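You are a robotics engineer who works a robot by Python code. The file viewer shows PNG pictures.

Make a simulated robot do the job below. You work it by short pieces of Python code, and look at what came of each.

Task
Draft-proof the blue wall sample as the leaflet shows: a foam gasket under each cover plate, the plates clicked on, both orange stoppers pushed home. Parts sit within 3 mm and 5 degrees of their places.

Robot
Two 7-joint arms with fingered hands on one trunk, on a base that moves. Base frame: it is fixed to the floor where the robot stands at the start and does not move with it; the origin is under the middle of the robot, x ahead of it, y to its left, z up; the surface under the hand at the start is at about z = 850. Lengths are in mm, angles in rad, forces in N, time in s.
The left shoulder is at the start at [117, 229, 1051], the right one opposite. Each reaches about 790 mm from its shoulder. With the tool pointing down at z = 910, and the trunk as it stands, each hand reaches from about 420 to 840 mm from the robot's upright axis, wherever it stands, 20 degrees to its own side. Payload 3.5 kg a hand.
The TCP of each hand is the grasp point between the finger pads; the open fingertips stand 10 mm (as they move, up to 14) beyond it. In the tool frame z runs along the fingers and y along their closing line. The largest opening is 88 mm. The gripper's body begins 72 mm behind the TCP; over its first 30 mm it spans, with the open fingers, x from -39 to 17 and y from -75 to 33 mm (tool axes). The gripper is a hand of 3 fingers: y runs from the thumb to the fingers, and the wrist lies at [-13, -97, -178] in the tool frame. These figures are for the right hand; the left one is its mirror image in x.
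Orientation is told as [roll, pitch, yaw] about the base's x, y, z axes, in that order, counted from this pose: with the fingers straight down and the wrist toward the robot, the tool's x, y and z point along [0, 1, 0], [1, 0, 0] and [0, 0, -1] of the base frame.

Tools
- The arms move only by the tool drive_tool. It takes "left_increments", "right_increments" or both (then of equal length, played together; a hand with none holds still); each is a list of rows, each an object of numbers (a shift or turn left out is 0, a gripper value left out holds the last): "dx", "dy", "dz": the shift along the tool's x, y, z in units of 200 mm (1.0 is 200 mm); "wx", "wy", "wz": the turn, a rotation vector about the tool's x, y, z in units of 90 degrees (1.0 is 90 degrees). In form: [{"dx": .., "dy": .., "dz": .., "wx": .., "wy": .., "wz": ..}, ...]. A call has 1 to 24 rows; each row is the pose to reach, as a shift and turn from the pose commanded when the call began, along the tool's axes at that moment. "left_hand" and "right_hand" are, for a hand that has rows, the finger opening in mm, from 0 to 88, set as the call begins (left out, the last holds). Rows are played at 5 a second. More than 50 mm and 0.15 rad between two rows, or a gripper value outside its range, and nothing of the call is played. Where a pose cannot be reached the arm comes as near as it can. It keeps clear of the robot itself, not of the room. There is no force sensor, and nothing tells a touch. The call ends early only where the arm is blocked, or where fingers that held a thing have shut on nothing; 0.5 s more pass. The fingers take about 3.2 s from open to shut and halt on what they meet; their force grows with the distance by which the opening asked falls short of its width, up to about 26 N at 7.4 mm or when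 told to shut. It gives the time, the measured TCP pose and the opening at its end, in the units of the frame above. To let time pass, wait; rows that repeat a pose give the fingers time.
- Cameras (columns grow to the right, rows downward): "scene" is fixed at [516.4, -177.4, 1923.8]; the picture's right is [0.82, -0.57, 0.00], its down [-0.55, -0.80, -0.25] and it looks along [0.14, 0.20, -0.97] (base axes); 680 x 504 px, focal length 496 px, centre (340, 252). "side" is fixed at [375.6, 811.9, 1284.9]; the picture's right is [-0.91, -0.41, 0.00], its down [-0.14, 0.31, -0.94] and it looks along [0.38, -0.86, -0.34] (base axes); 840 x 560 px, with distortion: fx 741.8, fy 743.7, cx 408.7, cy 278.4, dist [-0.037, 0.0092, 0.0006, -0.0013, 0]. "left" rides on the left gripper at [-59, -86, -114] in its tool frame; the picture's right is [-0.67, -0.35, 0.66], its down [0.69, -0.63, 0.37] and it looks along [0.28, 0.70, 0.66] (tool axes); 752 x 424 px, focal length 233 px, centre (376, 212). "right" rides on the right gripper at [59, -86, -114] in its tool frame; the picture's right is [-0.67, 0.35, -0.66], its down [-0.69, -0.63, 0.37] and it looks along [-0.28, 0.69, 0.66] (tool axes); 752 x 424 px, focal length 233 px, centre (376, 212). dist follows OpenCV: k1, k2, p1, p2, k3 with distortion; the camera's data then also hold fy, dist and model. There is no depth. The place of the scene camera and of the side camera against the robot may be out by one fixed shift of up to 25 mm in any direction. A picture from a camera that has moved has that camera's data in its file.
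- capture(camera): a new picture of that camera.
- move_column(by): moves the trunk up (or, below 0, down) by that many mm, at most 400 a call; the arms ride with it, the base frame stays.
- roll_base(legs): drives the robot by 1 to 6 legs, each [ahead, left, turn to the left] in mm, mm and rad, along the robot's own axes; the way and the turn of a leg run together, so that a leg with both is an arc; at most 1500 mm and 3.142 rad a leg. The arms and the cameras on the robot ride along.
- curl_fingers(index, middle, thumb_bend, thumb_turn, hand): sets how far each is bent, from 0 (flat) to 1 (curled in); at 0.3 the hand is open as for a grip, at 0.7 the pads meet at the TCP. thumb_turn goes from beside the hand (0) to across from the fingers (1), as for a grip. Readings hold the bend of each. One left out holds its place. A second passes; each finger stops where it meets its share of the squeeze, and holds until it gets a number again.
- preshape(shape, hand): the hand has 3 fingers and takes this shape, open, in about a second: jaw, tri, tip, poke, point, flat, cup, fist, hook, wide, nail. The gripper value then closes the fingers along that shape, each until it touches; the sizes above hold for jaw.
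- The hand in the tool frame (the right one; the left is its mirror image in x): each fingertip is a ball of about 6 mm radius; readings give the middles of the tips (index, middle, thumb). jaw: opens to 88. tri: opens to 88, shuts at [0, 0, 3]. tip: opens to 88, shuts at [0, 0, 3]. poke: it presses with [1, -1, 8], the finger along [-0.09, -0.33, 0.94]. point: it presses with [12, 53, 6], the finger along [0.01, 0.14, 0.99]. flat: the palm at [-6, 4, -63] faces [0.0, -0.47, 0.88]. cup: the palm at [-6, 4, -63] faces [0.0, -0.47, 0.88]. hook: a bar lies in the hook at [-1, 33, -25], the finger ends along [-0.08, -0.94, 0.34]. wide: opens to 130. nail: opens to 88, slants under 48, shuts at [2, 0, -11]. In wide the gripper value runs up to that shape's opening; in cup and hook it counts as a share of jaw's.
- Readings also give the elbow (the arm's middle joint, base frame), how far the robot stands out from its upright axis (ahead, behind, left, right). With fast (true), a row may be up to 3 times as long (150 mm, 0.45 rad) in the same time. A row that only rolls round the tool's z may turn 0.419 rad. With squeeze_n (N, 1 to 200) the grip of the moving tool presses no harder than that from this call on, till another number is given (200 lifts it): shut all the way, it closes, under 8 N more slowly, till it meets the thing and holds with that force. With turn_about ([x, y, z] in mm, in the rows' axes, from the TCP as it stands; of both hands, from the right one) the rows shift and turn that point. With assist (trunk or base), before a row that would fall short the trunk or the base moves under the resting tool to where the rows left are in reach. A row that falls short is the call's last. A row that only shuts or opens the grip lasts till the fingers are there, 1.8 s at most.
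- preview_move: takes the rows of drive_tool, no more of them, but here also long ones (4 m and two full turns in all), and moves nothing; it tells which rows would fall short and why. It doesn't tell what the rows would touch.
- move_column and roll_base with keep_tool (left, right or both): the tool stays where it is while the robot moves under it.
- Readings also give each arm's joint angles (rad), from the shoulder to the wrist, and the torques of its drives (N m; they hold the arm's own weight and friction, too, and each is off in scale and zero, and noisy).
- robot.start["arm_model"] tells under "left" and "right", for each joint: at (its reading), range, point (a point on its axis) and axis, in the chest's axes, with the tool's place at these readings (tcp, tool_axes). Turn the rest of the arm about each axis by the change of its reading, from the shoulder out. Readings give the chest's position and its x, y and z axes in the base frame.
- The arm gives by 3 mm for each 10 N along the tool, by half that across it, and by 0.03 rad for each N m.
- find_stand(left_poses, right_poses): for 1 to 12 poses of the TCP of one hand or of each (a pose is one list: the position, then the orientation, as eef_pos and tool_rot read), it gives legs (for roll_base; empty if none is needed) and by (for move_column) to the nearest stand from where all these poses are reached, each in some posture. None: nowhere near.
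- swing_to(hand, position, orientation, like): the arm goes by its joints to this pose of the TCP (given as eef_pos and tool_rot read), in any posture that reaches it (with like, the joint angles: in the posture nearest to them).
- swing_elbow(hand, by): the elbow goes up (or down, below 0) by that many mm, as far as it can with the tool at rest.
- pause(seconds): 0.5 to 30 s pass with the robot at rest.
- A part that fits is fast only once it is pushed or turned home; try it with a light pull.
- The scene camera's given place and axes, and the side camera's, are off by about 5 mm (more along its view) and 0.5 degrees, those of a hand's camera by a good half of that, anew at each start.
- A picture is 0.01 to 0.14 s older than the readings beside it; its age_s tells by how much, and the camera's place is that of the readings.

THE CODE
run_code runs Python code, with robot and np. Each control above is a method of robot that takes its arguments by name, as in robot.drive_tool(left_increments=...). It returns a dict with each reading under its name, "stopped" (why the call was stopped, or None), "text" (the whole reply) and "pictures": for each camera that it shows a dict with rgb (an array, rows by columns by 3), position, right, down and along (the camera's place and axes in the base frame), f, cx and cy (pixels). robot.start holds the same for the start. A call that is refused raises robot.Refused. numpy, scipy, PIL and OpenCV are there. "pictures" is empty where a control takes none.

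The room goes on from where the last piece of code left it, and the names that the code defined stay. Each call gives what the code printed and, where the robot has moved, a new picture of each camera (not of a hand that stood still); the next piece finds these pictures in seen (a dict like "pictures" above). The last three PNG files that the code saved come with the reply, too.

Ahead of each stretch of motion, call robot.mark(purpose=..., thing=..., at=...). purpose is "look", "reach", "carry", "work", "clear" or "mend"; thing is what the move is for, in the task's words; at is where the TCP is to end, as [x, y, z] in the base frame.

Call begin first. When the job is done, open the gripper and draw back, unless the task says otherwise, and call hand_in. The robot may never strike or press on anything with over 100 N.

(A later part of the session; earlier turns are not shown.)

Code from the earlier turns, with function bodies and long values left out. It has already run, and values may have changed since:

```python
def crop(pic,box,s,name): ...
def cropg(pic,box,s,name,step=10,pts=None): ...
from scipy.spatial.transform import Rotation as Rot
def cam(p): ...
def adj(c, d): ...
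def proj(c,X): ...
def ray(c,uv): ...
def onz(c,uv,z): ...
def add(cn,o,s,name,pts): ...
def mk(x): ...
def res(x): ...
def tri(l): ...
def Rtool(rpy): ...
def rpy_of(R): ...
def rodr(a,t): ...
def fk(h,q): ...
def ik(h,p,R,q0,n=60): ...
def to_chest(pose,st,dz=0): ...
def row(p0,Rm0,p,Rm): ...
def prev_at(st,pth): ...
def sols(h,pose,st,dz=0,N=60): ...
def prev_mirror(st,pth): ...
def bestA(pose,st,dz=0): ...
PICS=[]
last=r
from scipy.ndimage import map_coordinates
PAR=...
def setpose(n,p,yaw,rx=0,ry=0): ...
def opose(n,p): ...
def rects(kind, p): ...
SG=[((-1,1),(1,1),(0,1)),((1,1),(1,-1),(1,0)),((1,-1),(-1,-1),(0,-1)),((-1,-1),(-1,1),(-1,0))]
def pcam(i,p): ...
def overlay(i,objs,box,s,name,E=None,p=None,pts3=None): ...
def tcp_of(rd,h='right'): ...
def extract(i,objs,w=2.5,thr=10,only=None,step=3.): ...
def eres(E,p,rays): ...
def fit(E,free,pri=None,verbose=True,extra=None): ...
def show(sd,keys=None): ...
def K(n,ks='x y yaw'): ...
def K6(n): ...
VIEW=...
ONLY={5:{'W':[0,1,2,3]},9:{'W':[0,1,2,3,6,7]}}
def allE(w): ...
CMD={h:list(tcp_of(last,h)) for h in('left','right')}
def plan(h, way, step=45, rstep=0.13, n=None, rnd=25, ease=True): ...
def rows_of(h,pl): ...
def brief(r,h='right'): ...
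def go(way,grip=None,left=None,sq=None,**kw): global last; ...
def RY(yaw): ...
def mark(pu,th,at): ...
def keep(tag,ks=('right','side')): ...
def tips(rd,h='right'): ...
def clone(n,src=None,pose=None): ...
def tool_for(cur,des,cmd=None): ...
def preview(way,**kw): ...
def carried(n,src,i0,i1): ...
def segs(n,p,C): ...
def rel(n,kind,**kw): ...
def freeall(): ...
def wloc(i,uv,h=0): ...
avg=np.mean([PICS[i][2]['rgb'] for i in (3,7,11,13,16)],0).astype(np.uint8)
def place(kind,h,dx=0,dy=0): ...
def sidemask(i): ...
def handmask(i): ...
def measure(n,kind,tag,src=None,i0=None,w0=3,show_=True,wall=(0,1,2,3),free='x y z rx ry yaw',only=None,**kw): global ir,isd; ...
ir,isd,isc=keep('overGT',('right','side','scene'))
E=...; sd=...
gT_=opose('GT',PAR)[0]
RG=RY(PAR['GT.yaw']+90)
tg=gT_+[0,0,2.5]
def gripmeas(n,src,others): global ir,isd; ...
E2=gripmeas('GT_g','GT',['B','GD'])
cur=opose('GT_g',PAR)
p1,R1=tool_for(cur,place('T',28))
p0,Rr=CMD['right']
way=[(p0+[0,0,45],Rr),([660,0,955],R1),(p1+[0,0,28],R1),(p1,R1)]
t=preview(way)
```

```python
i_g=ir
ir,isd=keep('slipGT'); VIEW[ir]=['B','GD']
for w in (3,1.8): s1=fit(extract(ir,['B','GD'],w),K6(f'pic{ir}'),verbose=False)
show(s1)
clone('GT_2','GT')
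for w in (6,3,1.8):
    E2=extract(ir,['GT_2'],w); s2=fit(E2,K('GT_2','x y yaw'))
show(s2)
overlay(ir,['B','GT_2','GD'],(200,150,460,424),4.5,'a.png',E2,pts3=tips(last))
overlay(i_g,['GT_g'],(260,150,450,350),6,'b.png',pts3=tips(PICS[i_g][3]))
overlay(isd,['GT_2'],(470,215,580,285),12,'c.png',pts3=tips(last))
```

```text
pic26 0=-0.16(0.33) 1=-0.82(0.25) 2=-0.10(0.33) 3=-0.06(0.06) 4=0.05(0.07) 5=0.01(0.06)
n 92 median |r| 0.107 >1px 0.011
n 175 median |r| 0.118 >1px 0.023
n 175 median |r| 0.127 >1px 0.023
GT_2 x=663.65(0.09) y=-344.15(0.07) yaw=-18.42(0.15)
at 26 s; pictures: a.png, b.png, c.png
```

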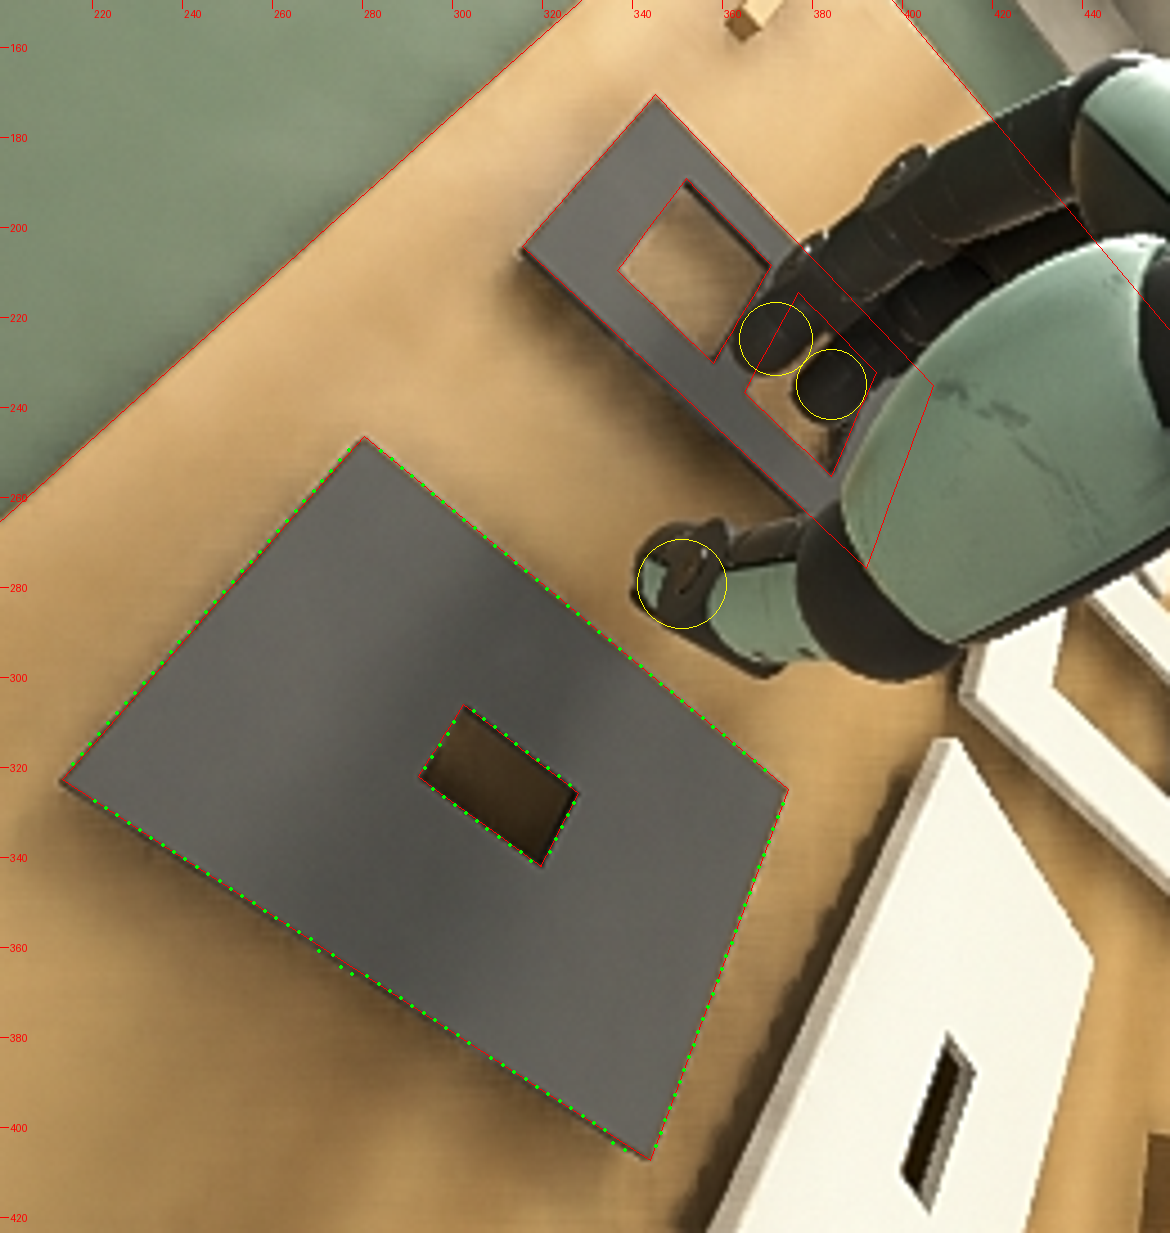

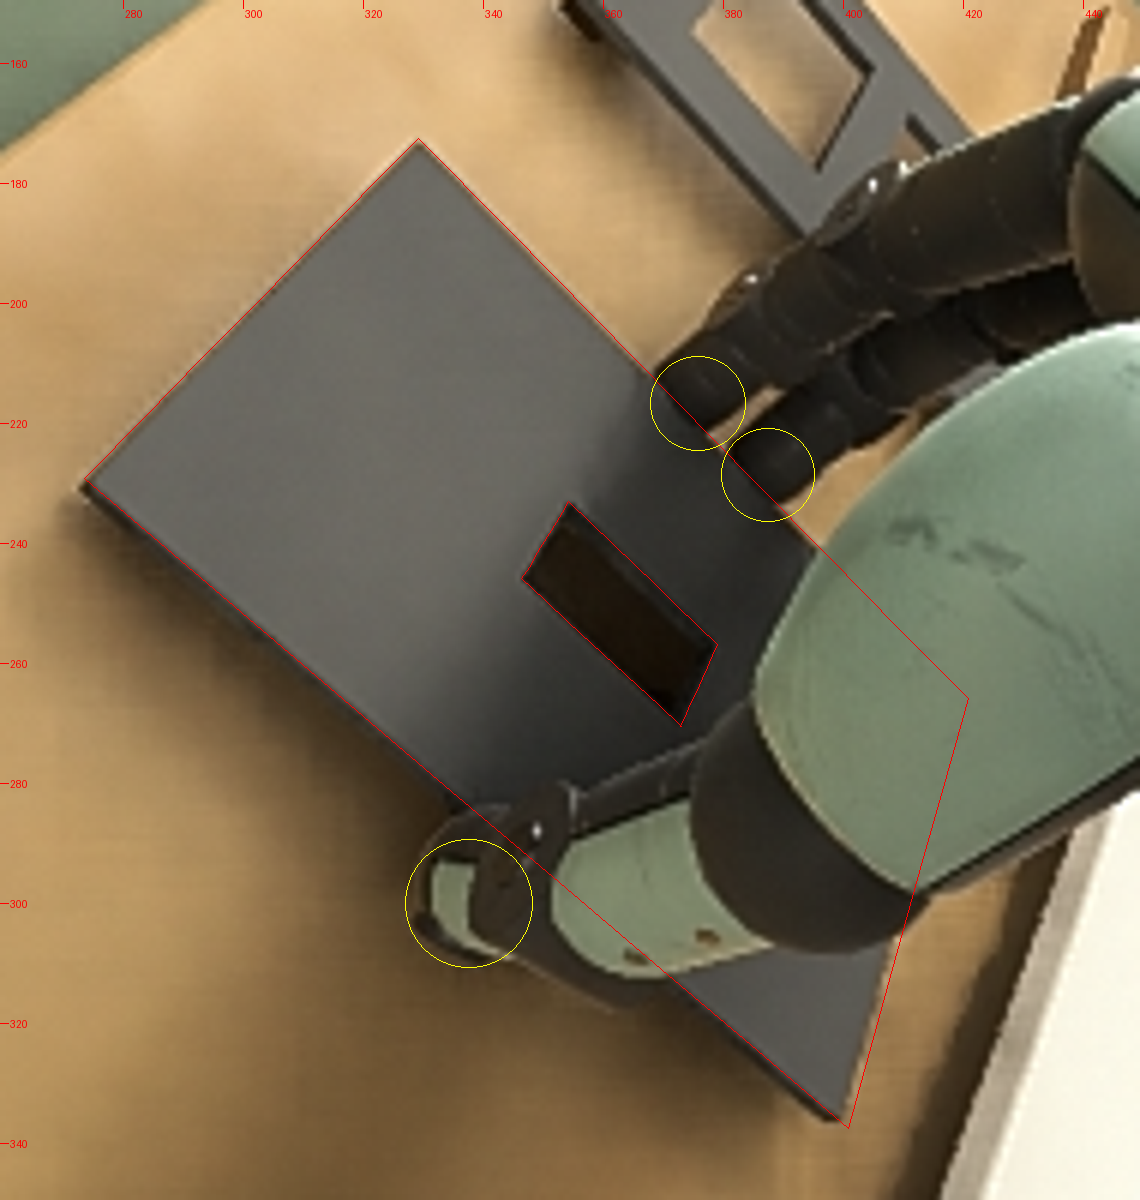

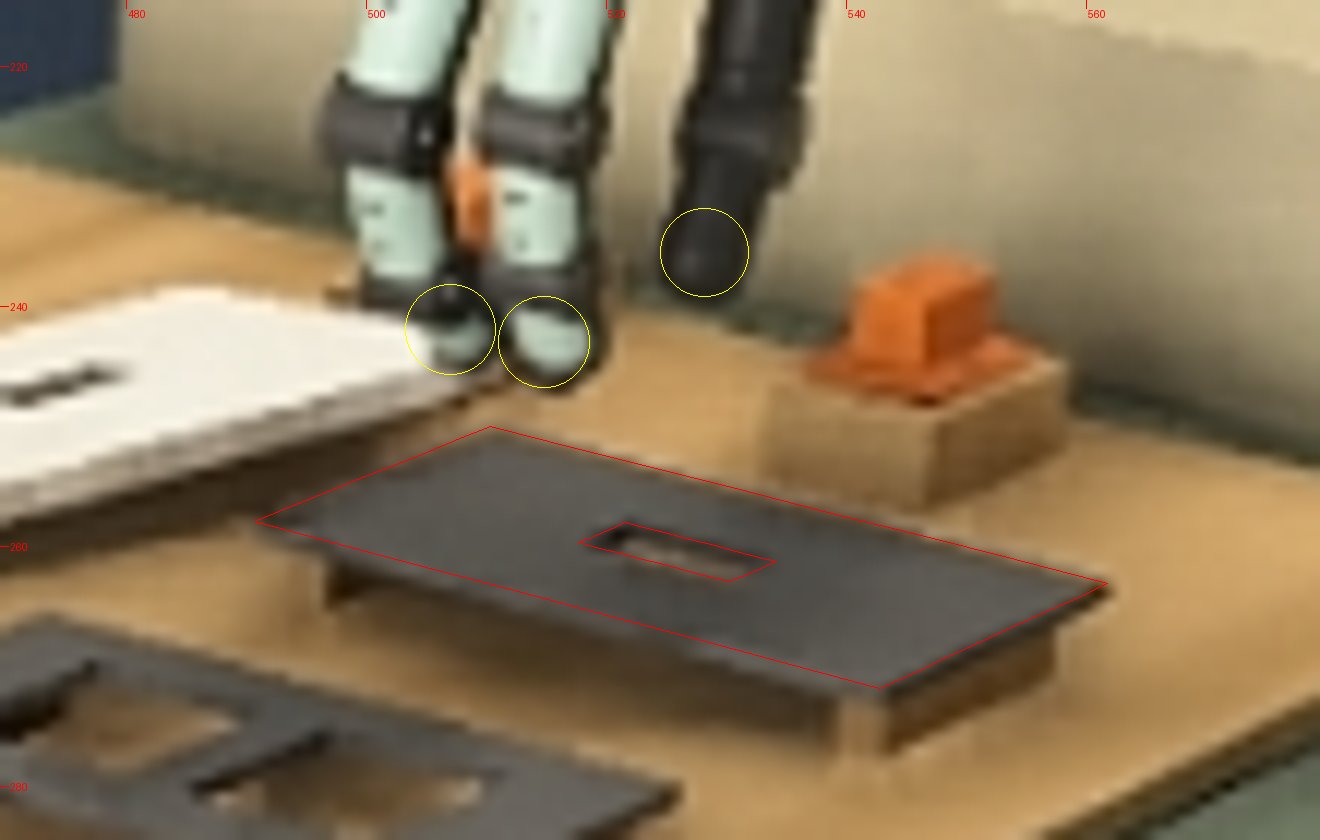

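```python
g2=opose('GT_2',PAR)[0]; RG=RY(PAR['GT_2.yaw']+90)
mark('mend','foam gasket for the toggle switch',g2+[0,0,.8])
r=go([(g2+[0,0,24],RG)],grip=72,step=14)
e=tcp_of(r)[0]-CMD['right'][0]
if np.linalg.norm(e)>1.2: CMD['right'][0]=CMD['right'][0]+e
if r['right_gripper_width']>69:
    tg=g2+[0,0,.7]
    r=go([(tg,RG)],step=20)
    r=go([(tg,RG)],grip=0,sq=6)
```

```text
t 28.2 stopped None pos [ 663.2 -345.1  894.1] rpy [-0.23 -0.29 71.62] err [-0.45 -0.95 -1.14] [ 0.2  -0.31  0.04] w 73.9 tips [[4.6, 40.6, 2.7], [-8.9, 42.2, 3.7], [0.1, -43.7, 2.8]] 
   q [2.457, 2.325, -2.152, 1.548, 2.772, -1.768, -0.801] tau [1.36, -7.71, 5.83, -0.04, 0.31, 0.14, 0.1] elbow [361.5, -388.3, 1056.2] chest [240.8, 122.8, 1030.2]
t 29.3 stopped None pos [ 661.2 -344.   870.8] rpy [-0.11 -0.17 71.62] err [-2.45  0.15 -1.14] [ 0.13 -0.16  0.04] w 73.9 tips [[4.6, 40.6, 2.7], [-8.9, 42.2, 3.7], [0.1, -43.7, 2.8]] 
   q [2.48, 2.339, -2.218, 1.555, 2.737, -1.714, -0.852] tau [2.01, -8.02, 6.01, -0.23, 0.37, 0.2, 0.05] elbow [361.1, -390.9, 1050.6] chest [240.8, 124.9, 1028.3]
t 31.3 stopped None pos [ 661.7 -344.1  871.1] rpy [-0.11 -0.17 71.62] err [-1.95  0.05 -0.84] [ 0.13 -0.16  0.04] w 56.1 tips [[4.8, 32.8, 3.9], [-9.6, 32.7, 3.4], [-0.8, -34.7, 2.7]] 
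   q [2.48, 2.339, -2.218, 1.553, 2.738, -1.716, -0.852] tau [1.57, -7.47, 6.22, 0.1, 0.27, 0.18, 0.05] elbow [359.7, -388.4, 1049.6] chest [241.0, 125.0, 1028.3]
at 31 s; pictures: scene, right, side
```

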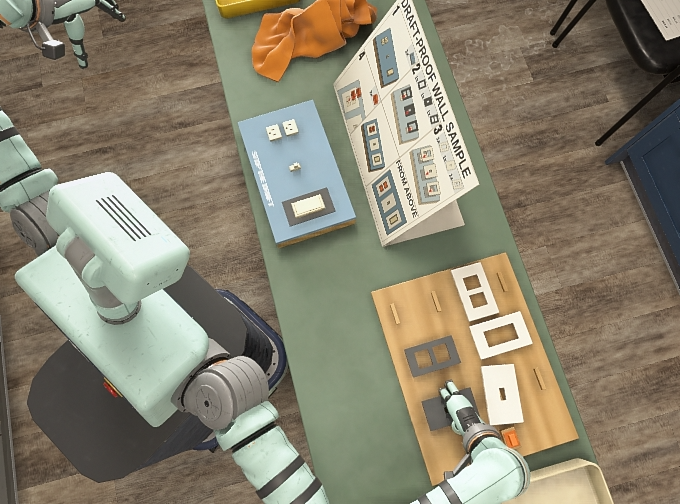

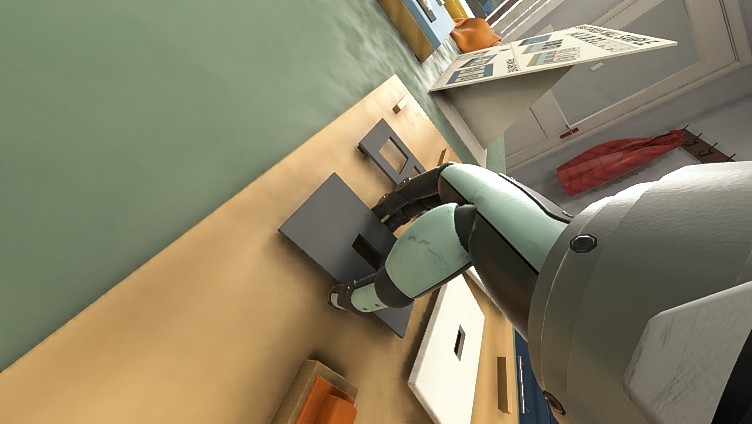

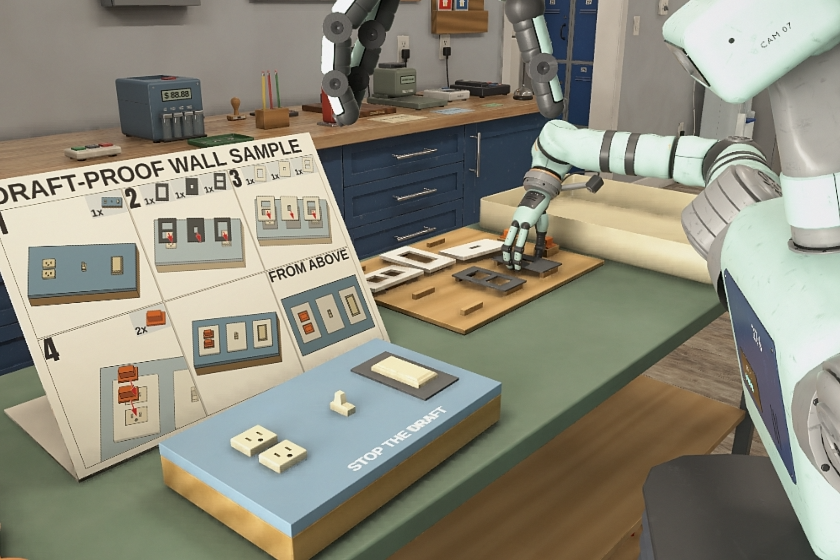

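```python
E2=gripmeas('GT_g','GT_2',['B','GD'])
E2=extract(ir,['GT_g'],2)+extract(isd,['GT_g'],1.5); show(fit(E2,K('GT_g','x y z rx ry yaw')))
overlay(ir,['GT_g'],(260,150,450,350),6,'b.png',E2,pts3=tips(last))
overlay(isd,['GT_g'],(470,215,580,285),12,'c.png',pts3=tips(last))
```

```text
n 109 median |r| 0.38 >1px 0.073
pic28 0=0.40(0.28) 1=0.34(0.25) 2=0.88(0.36) 3=-0.03(0.05) 4=0.13(0.07) 5=-0.22(0.05)
GT_g x=664.07(0.10) y=-342.41(0.10) yaw=-19.99(0.22)
n 139 median |r| 0.119 >1px 0.072
GT_g x=663.83(0.12) y=-342.74(0.13) z=871.71(0.16) rx=0.31(0.27) ry=1.05(0.20) yaw=-19.06(0.21)
at 31 s; pictures: b.png, c.png
```

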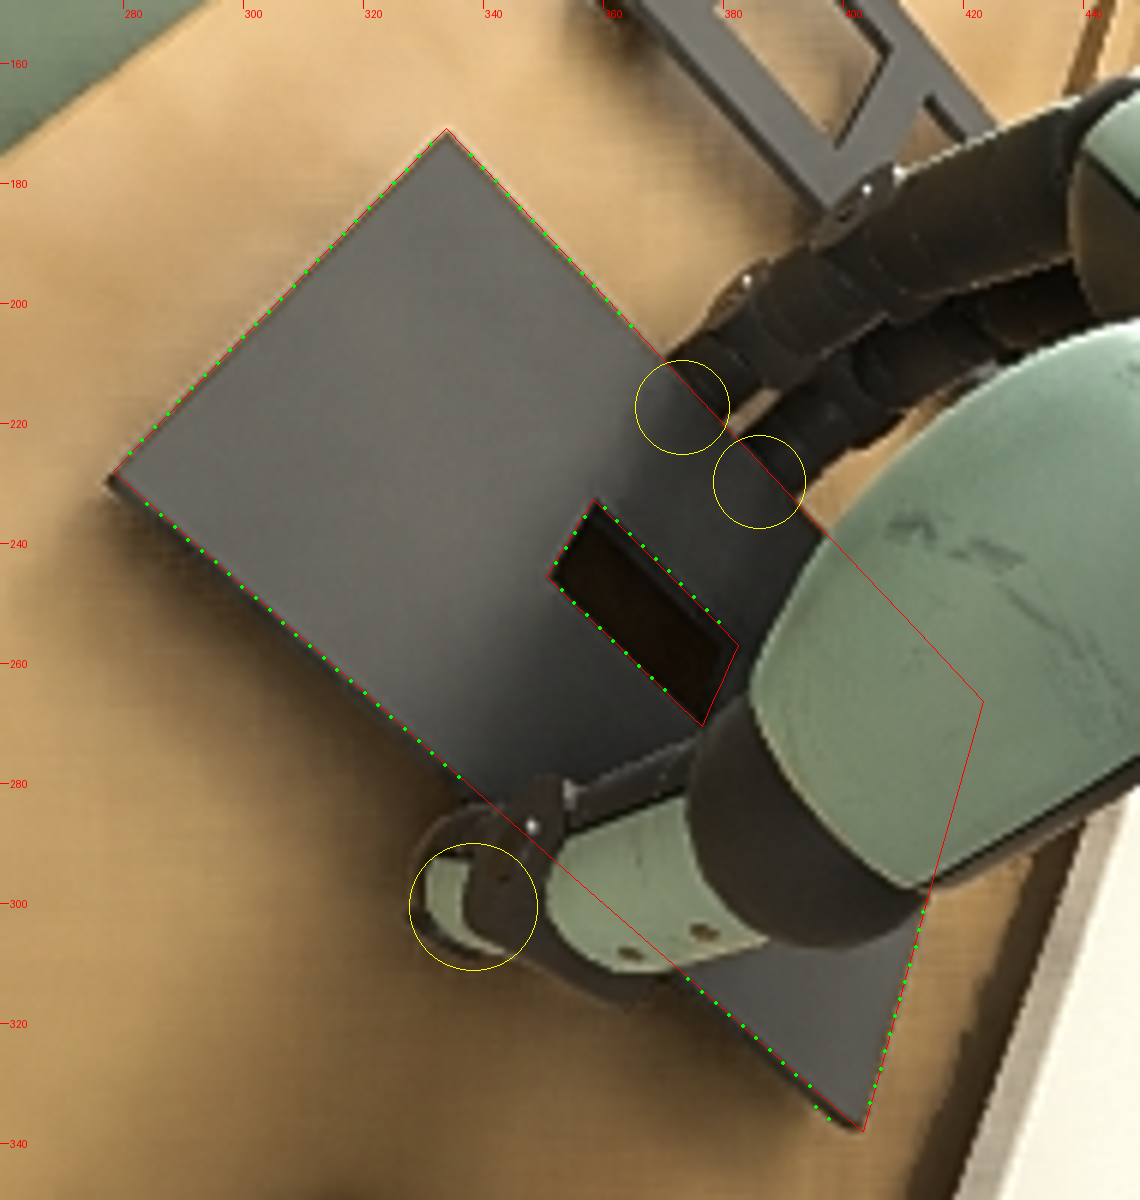

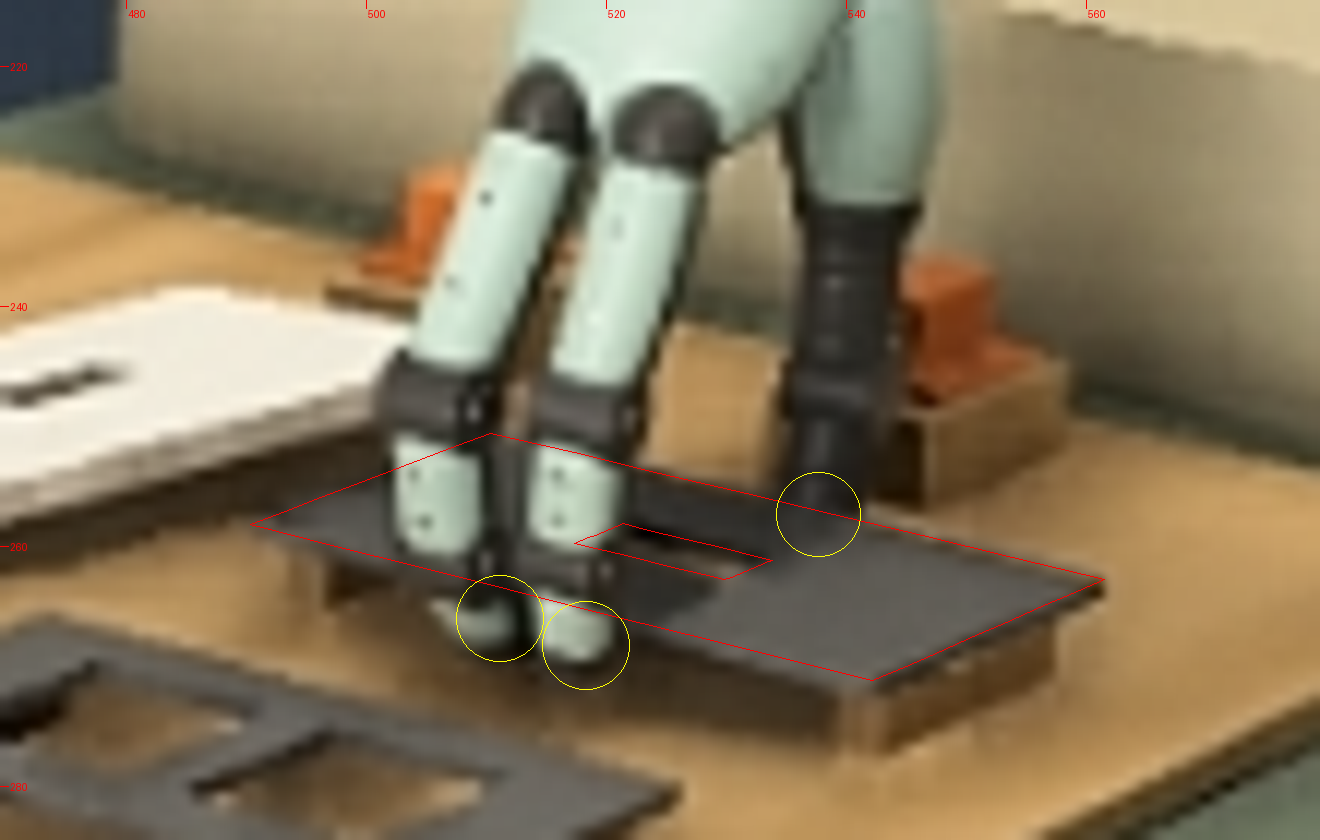

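```python
p0,Rr=CMD['right']
mark('carry','foam gasket for the toggle switch',place('T',9)[0])
r=go([(p0+[0,0,24],Rr)],step=9)
```

```text
t 32.4 stopped None pos [ 664.5 -343.3  896.4] rpy [-0.06 -0.17 71.56] err [0.85 0.85 0.46] [ 0.14 -0.11 -0.01] w 56.1 tips [[4.8, 32.8, 3.9], [-9.6, 32.7, 3.4], [-0.8, -34.7, 2.7]] 
   q [2.445, 2.325, -2.128, 1.55, 2.782, -1.778, -0.789] tau [1.58, -7.55, 6.0, -0.09, 0.31, 0.19, 0.04] elbow [358.1, -388.9, 1057.8] chest [241.0, 125.0, 1028.3]
at 32 s; pictures: scene, right, side
```

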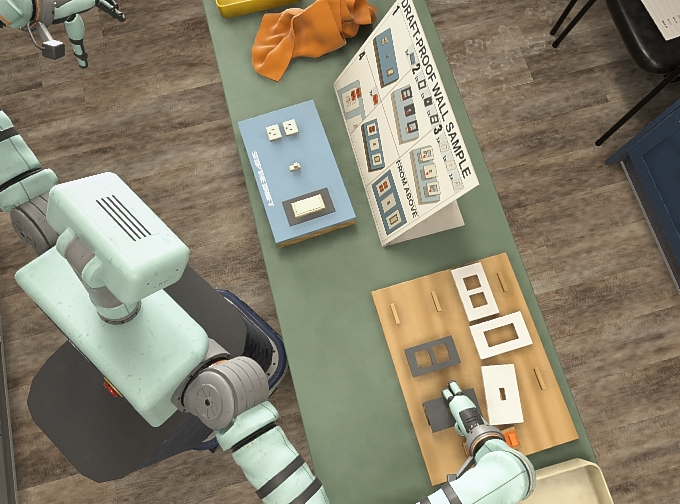

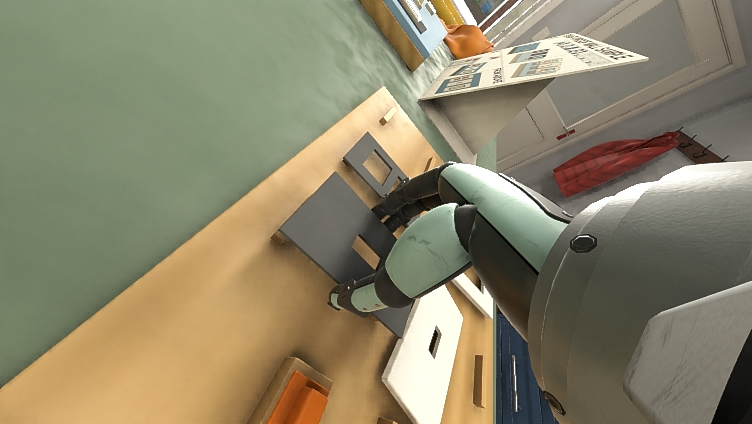

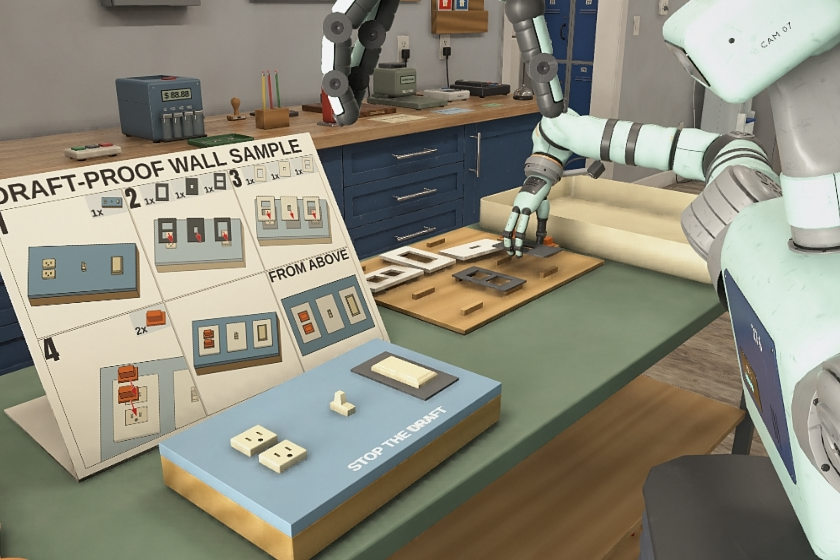

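```python
def inhand(n,i):
    c=pcam(i,PAR); p=dict(PAR); 
    for j in range(6): p[f'pic{i}.{j}']=0
    c0=pcam(i,p); t,R=opose(n,PAR); M=c0['R'].T@c['R']; t=c0['C']+M@(t-c['C']); R=M@R
    tp,TR=tcp_of(PICS[i][3]); F=TR@np.array([[-1,0,0],[0,1,0],[0,0,-1.]])
    print(n,'in tool',TR.T@(t-tp),'rot',Rot.from_matrix(F.T@R).as_euler('xyz',degrees=True))
inhand('GR_g',15); inhand('GT_g',ir); i0=ir
ir,isd=keep('liftGT')
for w in (3,1.8): s1=fit(extract(ir,['B'],w,only={'B':[0,1,3]}),K6(f'pic{ir}'),verbose=False)
carried('GT_l','GT_g',i0,ir)
for w in (4,2,1.5):
    E2=extract(ir,['GT_l'],w); s2=fit(E2,K('GT_l','x y z rx ry yaw'))
inhand('GT_l',ir)
overlay(ir,['GT_l'],(260,150,450,350),5,'b.png',E2,pts3=tips(last))
overlay(isd,['GT_l'],(470,205,580,285),10,'c.png',pts3=tips(last))
```

```text
GR_g in tool [-0.05  1.69  2.1 ] rot [ 0.04  0.11 -1.05]
GT_g in tool [-1.2   1.52 -1.3 ] rot [ 0.15  0.92 -0.6 ]
n 112 median |r| 0.327 >1px 0.223
n 110 median |r| 0.258 >1px 0.218
n 99 median |r| 0.215 >1px 0.111
GT_l in tool [-0.37 -2.44 -1.01] rot [-0.03  2.76 -1.34]
at 32 s; pictures: b.png, c.png
```

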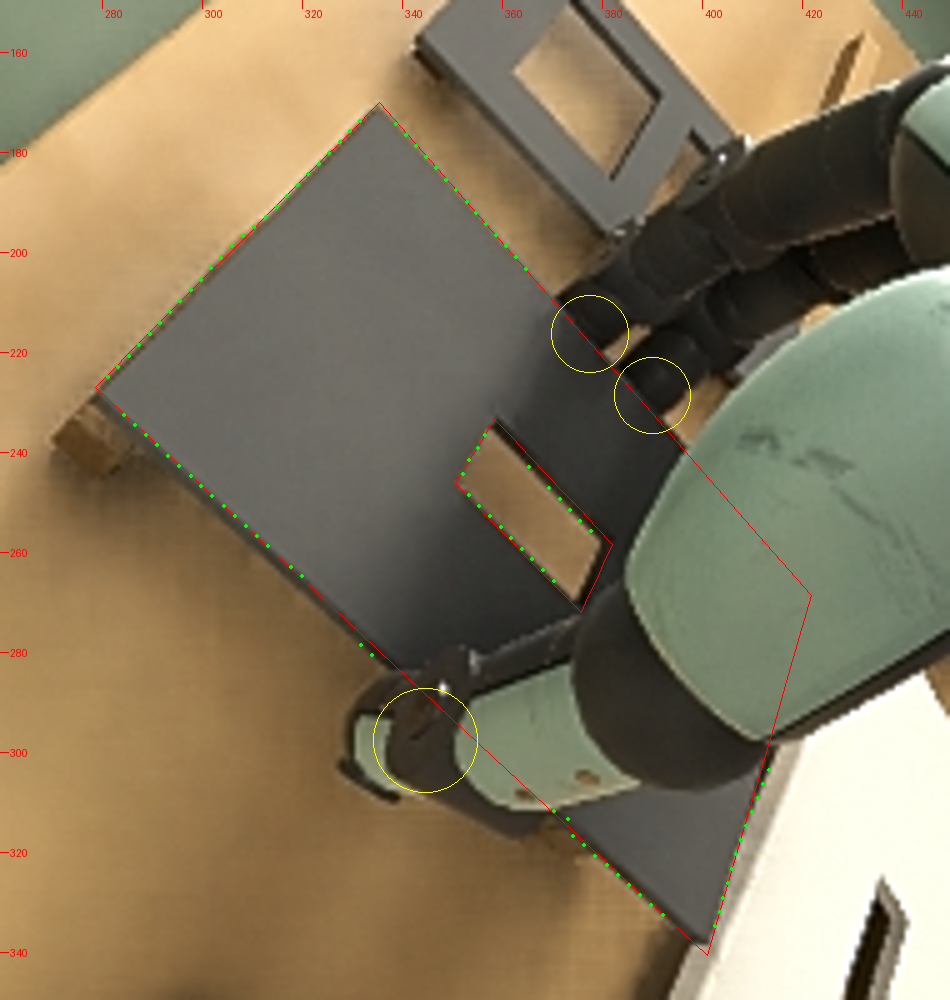

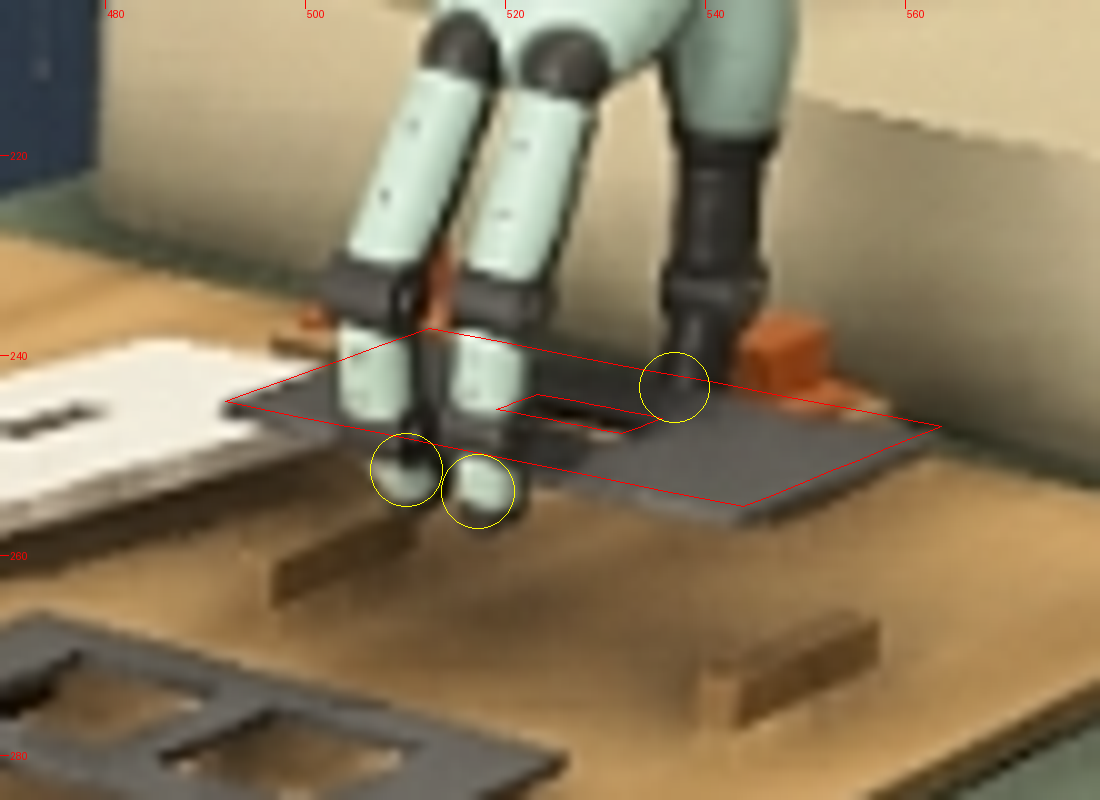

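```python
carried('GT_l','GT_g',i0,ir)
cur=opose('GT_l',PAR); p1,R1=tool_for(cur,place('T',26)); p0,Rr=CMD['right']; p1=p1+[.4,1,1]
way=[(p0+[0,0,22],Rr),([660,0,955],R1),(p1+[0,0,28],R1),(p1,R1)]
t=preview(way); print(t)
if t.startswith('every'):
    r=go(way)
```

```text
every row is in reach
t 36.7 stopped None pos [692.1 255.4 924.2] rpy [-1.09  0.4  74.54] err [ 1.76 -1.48 -0.78] [-0.13 -0.02 -0.27] w 56.0 tips [[5.9, 31.9, 4.0], [-9.6, 32.7, 3.4], [-0.8, -34.7, 2.7]] 
   q [2.435, 0.843, -1.969, 1.803, 2.138, -0.579, 0.351] tau [12.27, 3.47, 5.03, -2.68, -0.05, 0.28, 0.01] elbow [602.8, -94.7, 1213.6] chest [241.0, 125.1, 1029.3]
at 37 s; pictures: scene, right, side
```

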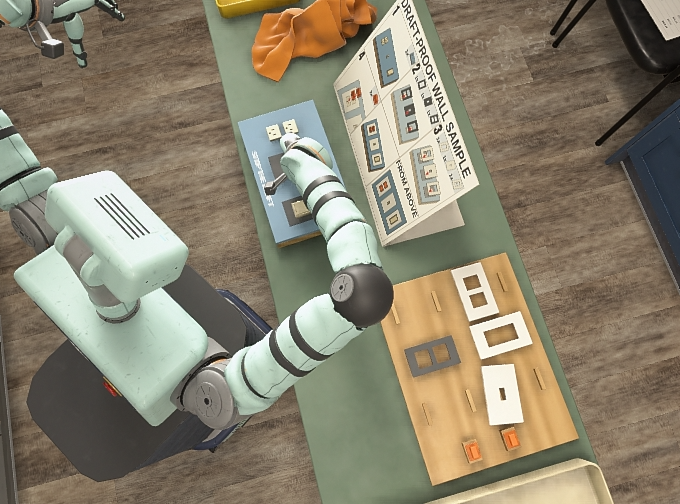

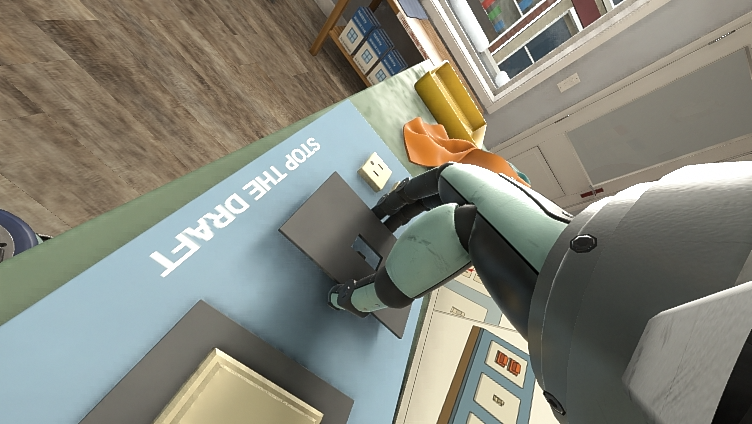

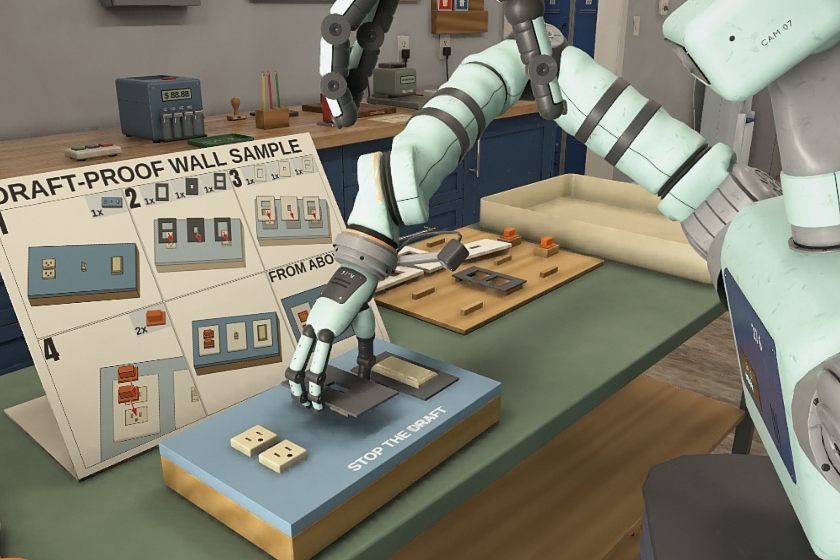

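```python
measure('GT_h','T','hovGT',src='GT_l'); inhand('GT_h',ir)
```

```text
pic32 0=-0.16(0.34) 1=-0.36(0.33) 2=-0.52(0.33) 3=0.06(0.07) 4=0.05(0.09) 5=0.00(0.08)
n 147 median |r| 0.322 >1px 0.19
GT_h rel. to place [ 1.57  2.25 26.35] rot [-0.5   1.53 -0.83]
GT_h in tool [ 0.22  2.25 -0.04] rot [-0.05  2.62 -1.17]
at 37 s; pictures: a.png, b.png
```

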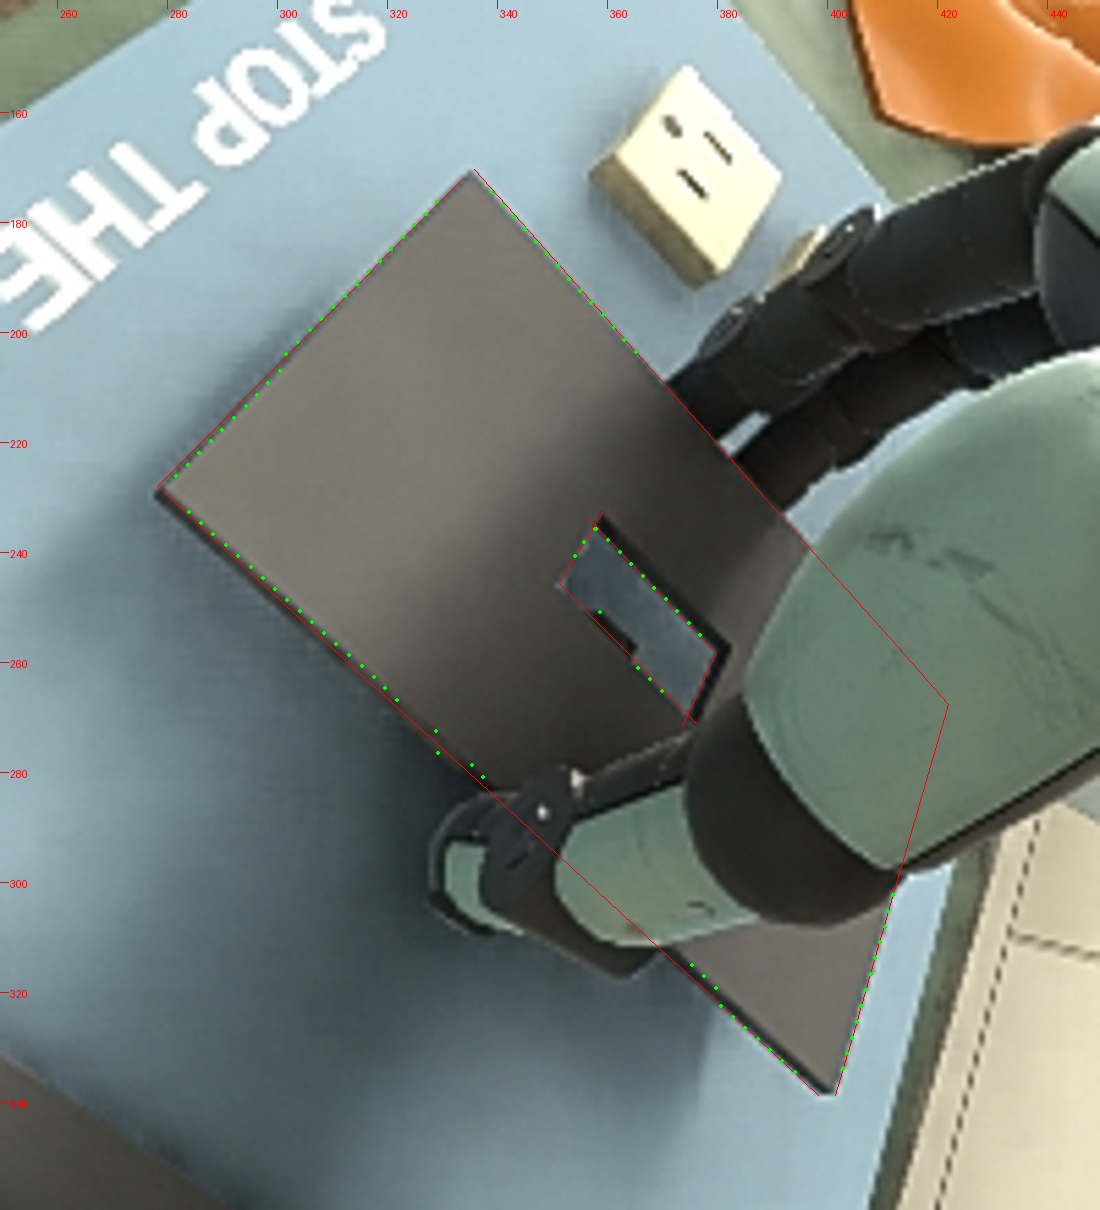

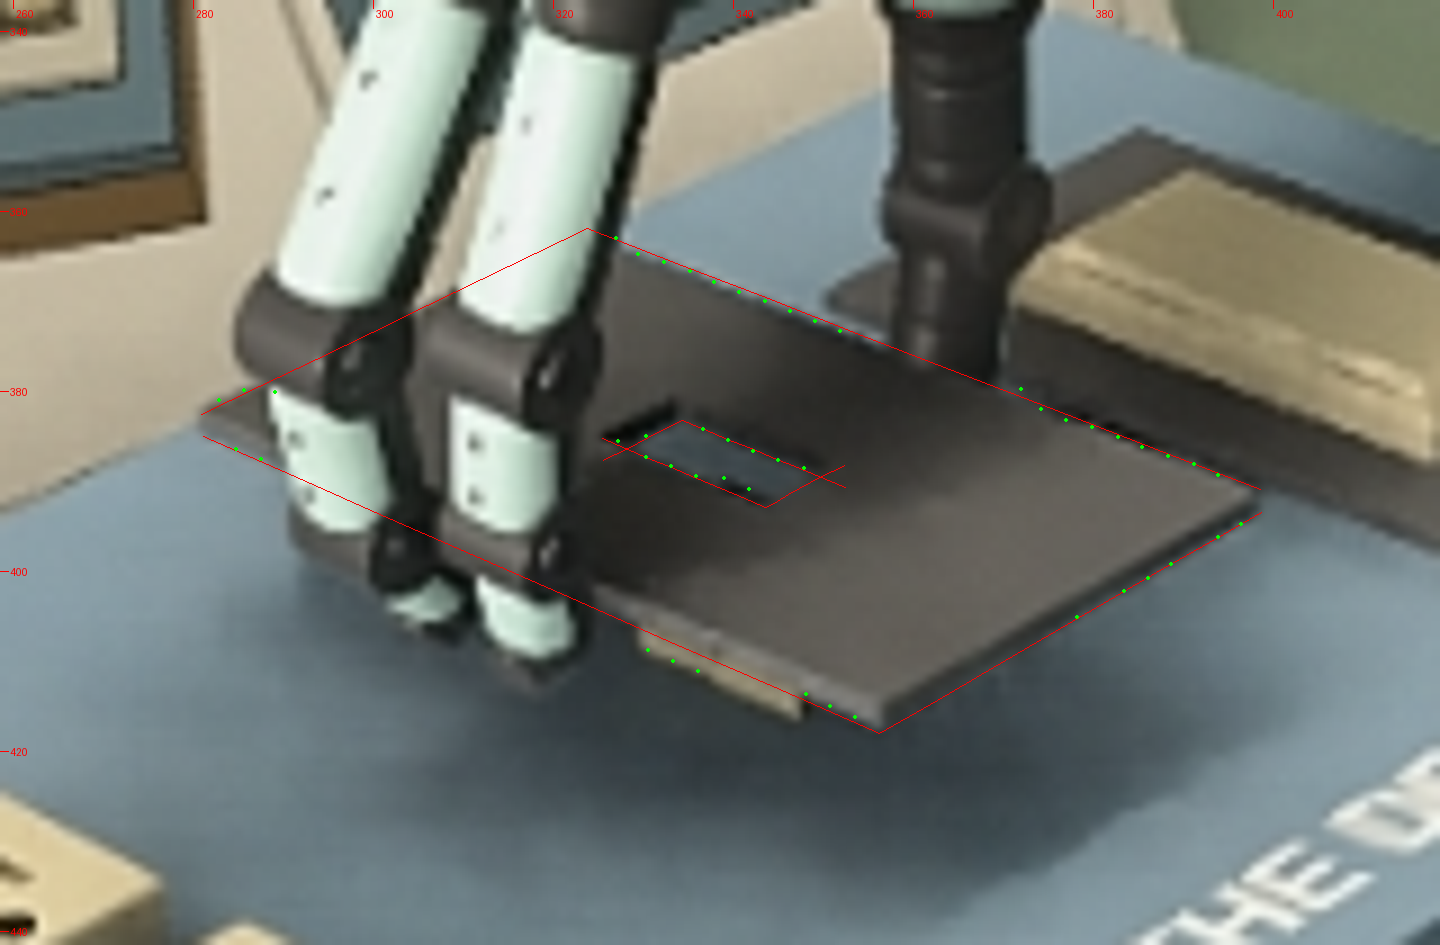

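```python
_segs_old=segs
def segs2(n,p,C,meta=False):
    t,R=opose(n,p); Cl=R.T@(C-t); out=[]; mt=[]
    for (cx,cy,L,W,zt,zb,hole) in rects(n.split('_')[0],p):
        if n[0]=='G': zb=-p['gT2']
        for a,b,nn in SG:
            A=(cx+a[0]*L/2,cy+a[1]*W/2); B=(cx+b[0]*L/2,cy+b[1]*W/2); sg=-1 if hole else 1
            for z in (zt,zb):
                out.append([[A[0],A[1],z],[B[0],B[1],z]])
                if meta: mt.append((((Cl[0]-A[0])*nn[0]+(Cl[1]-A[1])*nn[1])*sg>0,R@np.array([nn[0]*sg,nn[1]*sg,0]),hole))
    o=np.array(out)@R.T+t
    return (o,mt) if meta else o
def segs(n,p,C): return segs2(n,p,C) if '_q' in n else _segs_old(n,p,C)
def extract2(i,n,w=2.,thr=6,holes=True,step=2.,skip=()):
    c=pcam(i,PAR); img=PICS[i][2]['rgb'].astype(float)@[.3,.59,.11]; m=handmask(i); H,W=m.shape; E=[]
    if n[0] in 'PS': img=PICS[i][2]['rgb'].astype(float)@([.33,.33,.33] if n[0]=='P' else [1,0,0])
    ts=np.arange(-w-1,w+1.01,.25); SS,mt=segs2(n,PAR,c['C'],True)
    for j,((A,B),(front,nw,hole)) in enumerate(zip(SS,mt)):
        if (hole and not holes) or j//2 in skip: continue
        U=proj(c,A+np.linspace(0,1,400)[:,None]*(B-A)); t=U[-1]-U[0]; t/=np.linalg.norm(t); nn=np.array([-t[1],t[0]]); M=(A+B)/2
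        if (proj(c,M+nw)-proj(c,M))@nn<0: nn=-nn
        sep=abs((proj(c,SS[j|1].mean(0))-proj(c,SS[j&~1].mean(0)))@nn)
        if n[0]=='G':
            if j%2==0: pol=1 if not front else (-1 if sep>1.3 else 0)
            else: pol=1 if front else 0
        else: pol=-1 if j%2==0 else 0
        if pol==0: continue
        s=np.r_[0,np.cumsum(np.linalg.norm(np.diff(U,axis=0),axis=1))]
        if s[-1]<7: continue
        pts=[]
        for k in np.searchsorted(s,np.arange(3,s[-1]-2.99,step)):
            u=U[k]
            if not(5<u[0]<W-5 and 5<u[1]<H-5) or m[int(u[1]),int(u[0])]: continue
            G=u-.5+ts[:,None,None]*nn+np.array([-1,0,1.])[None,:,None]*t
            pr=map_coordinates(img,[G[...,1],G[...,0]],order=1).mean(1); g=(pr[4:]-pr[:-4])*pol; tt=ts[2:-2]; a=np.argmax(g)
            if g[a]<thr or a<2 or a>len(g)-3: continue
            sl=slice(max(0,a-4),a+5); ww=np.clip(g[sl]-.5*g[a],0,None); pts.append(u+nn*(ww@tt[sl]/ww.sum()))
        if len(pts)>=2: E.append((i,n,j,np.array(pts)))
    return E
def fitq(n,views,ws=(3,2,1.5),free='x y z rx ry yaw',more=(),**kw):
    for w in ws:
        E2=[e for i in views for e in extract2(i,n,w,**kw)]; s2=fit(E2,K(n,free)+list(more),verbose=(w==ws[-1]))
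    return E2,s2
VIEW[ir]=['W','GR_hp']; ONLY[ir]={'W':[0,1,2,3],'GR_hp':[0,1,3]}
VIEW[22]=['GR_hp']; ONLY[22]={'GR_hp':[0,1,2,3]}; VIEW[23]=['GR_hp']; ONLY[23]=ONLY[22]
def refit(extra=()):
    global E,sd
    for w in (2,1.6):
        E=allE(w); ob=sorted({n for o in VIEW.values() for n in o if '_' in n}); sd=fit(E,freeall()+[k for n in ob for k in K(n,'x y z yaw')],verbose=w<2)
PAR['GR_hp.rx']=PAR['GR_hp.ry']=0
refit(); show(sd,['right','W','GR_hp','dims',f'pic{ir}']); rel('GR_hp','R')
clone('GT_q','GT_h'); E2,s2=fitq('GT_q',[ir,isd],more=['gT2']); show(s2); rel('GT_q','T'); inhand('GT_q',ir)
def ov2(n,E2):
    overlay(ir,[n],(250,140,450,360),5.5,'a.png',E2)
    u=proj(pcam(isd,PAR),opose(n,PAR)[0]).astype(int); overlay(isd,[n],(u[0]-80,u[1]-50,u[0]+80,u[1]+55),9,'b.png',E2)
ov2('GT_q',E2)
print([wloc(ir,np.array(p)/5.5+[250,140])[:2] for p in [(589,176),(694,291)]])
cropg(avg,(320,382,365,422),24,'c.png')
```

```text
n 5879 median |r| 0.1 >1px 0.018
right 0=0.21(1.15) 1=1.79(0.83) 2=-1.83(1.18) 3=0.10(0.05) 4=0.14(0.06) 5=0.13(0.05)
W x=689.63(0.76) y=256.27(0.83) z=897.87(1.53) yaw=-15.84(0.07)
dims gz=870.97(1.53) gL=104.12(0.13) gW=58.75(0.10) gT=0.05(0.10) gRl=67.12(0.24) gRw=34.34(0.18) gDl=29.25(0.08) gDw=34.35(0.10) gDo=19.47(0.05) gTl=25.26(0.25) gTw=11.98(0.21) wL=179.58(0.23) wW=299.89(0.46) bL=309.13(0.47) bW=399.24(0.57)
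pic32 0=0.07(0.37) 1=-0.36(0.35) 2=-0.24(0.31) 3=0.06(0.08) 4=0.05(0.09) 5=0.04(0.09)
GR_hp x=664.02(0.73) y=164.22(0.81) z=900.79(1.53) yaw=-15.28(0.14)
GR_hp rel. to place [ 0.18 -0.35  2.92] rot [0.   0.   0.55]
n 310 median |r| 0.104 >1px 0.026
GT_q x=692.17(0.09) y=257.49(0.06) z=924.46(0.09) rx=0.49(0.19) ry=1.51(0.11) yaw=-15.98(0.12)
dims gT2=2.68(0.12)
GT_q rel. to place [ 1.42  2.07 26.59] rot [ 0.49  1.51 -0.14]
GT_q in tool [ 0.24  2.11 -0.05] rot [ 0.97  2.62 -0.51]
[array([-32.78,  80.04]), array([-5.71, 80.21])]
at 37 s; pictures: a.png, b.png, c.png
```

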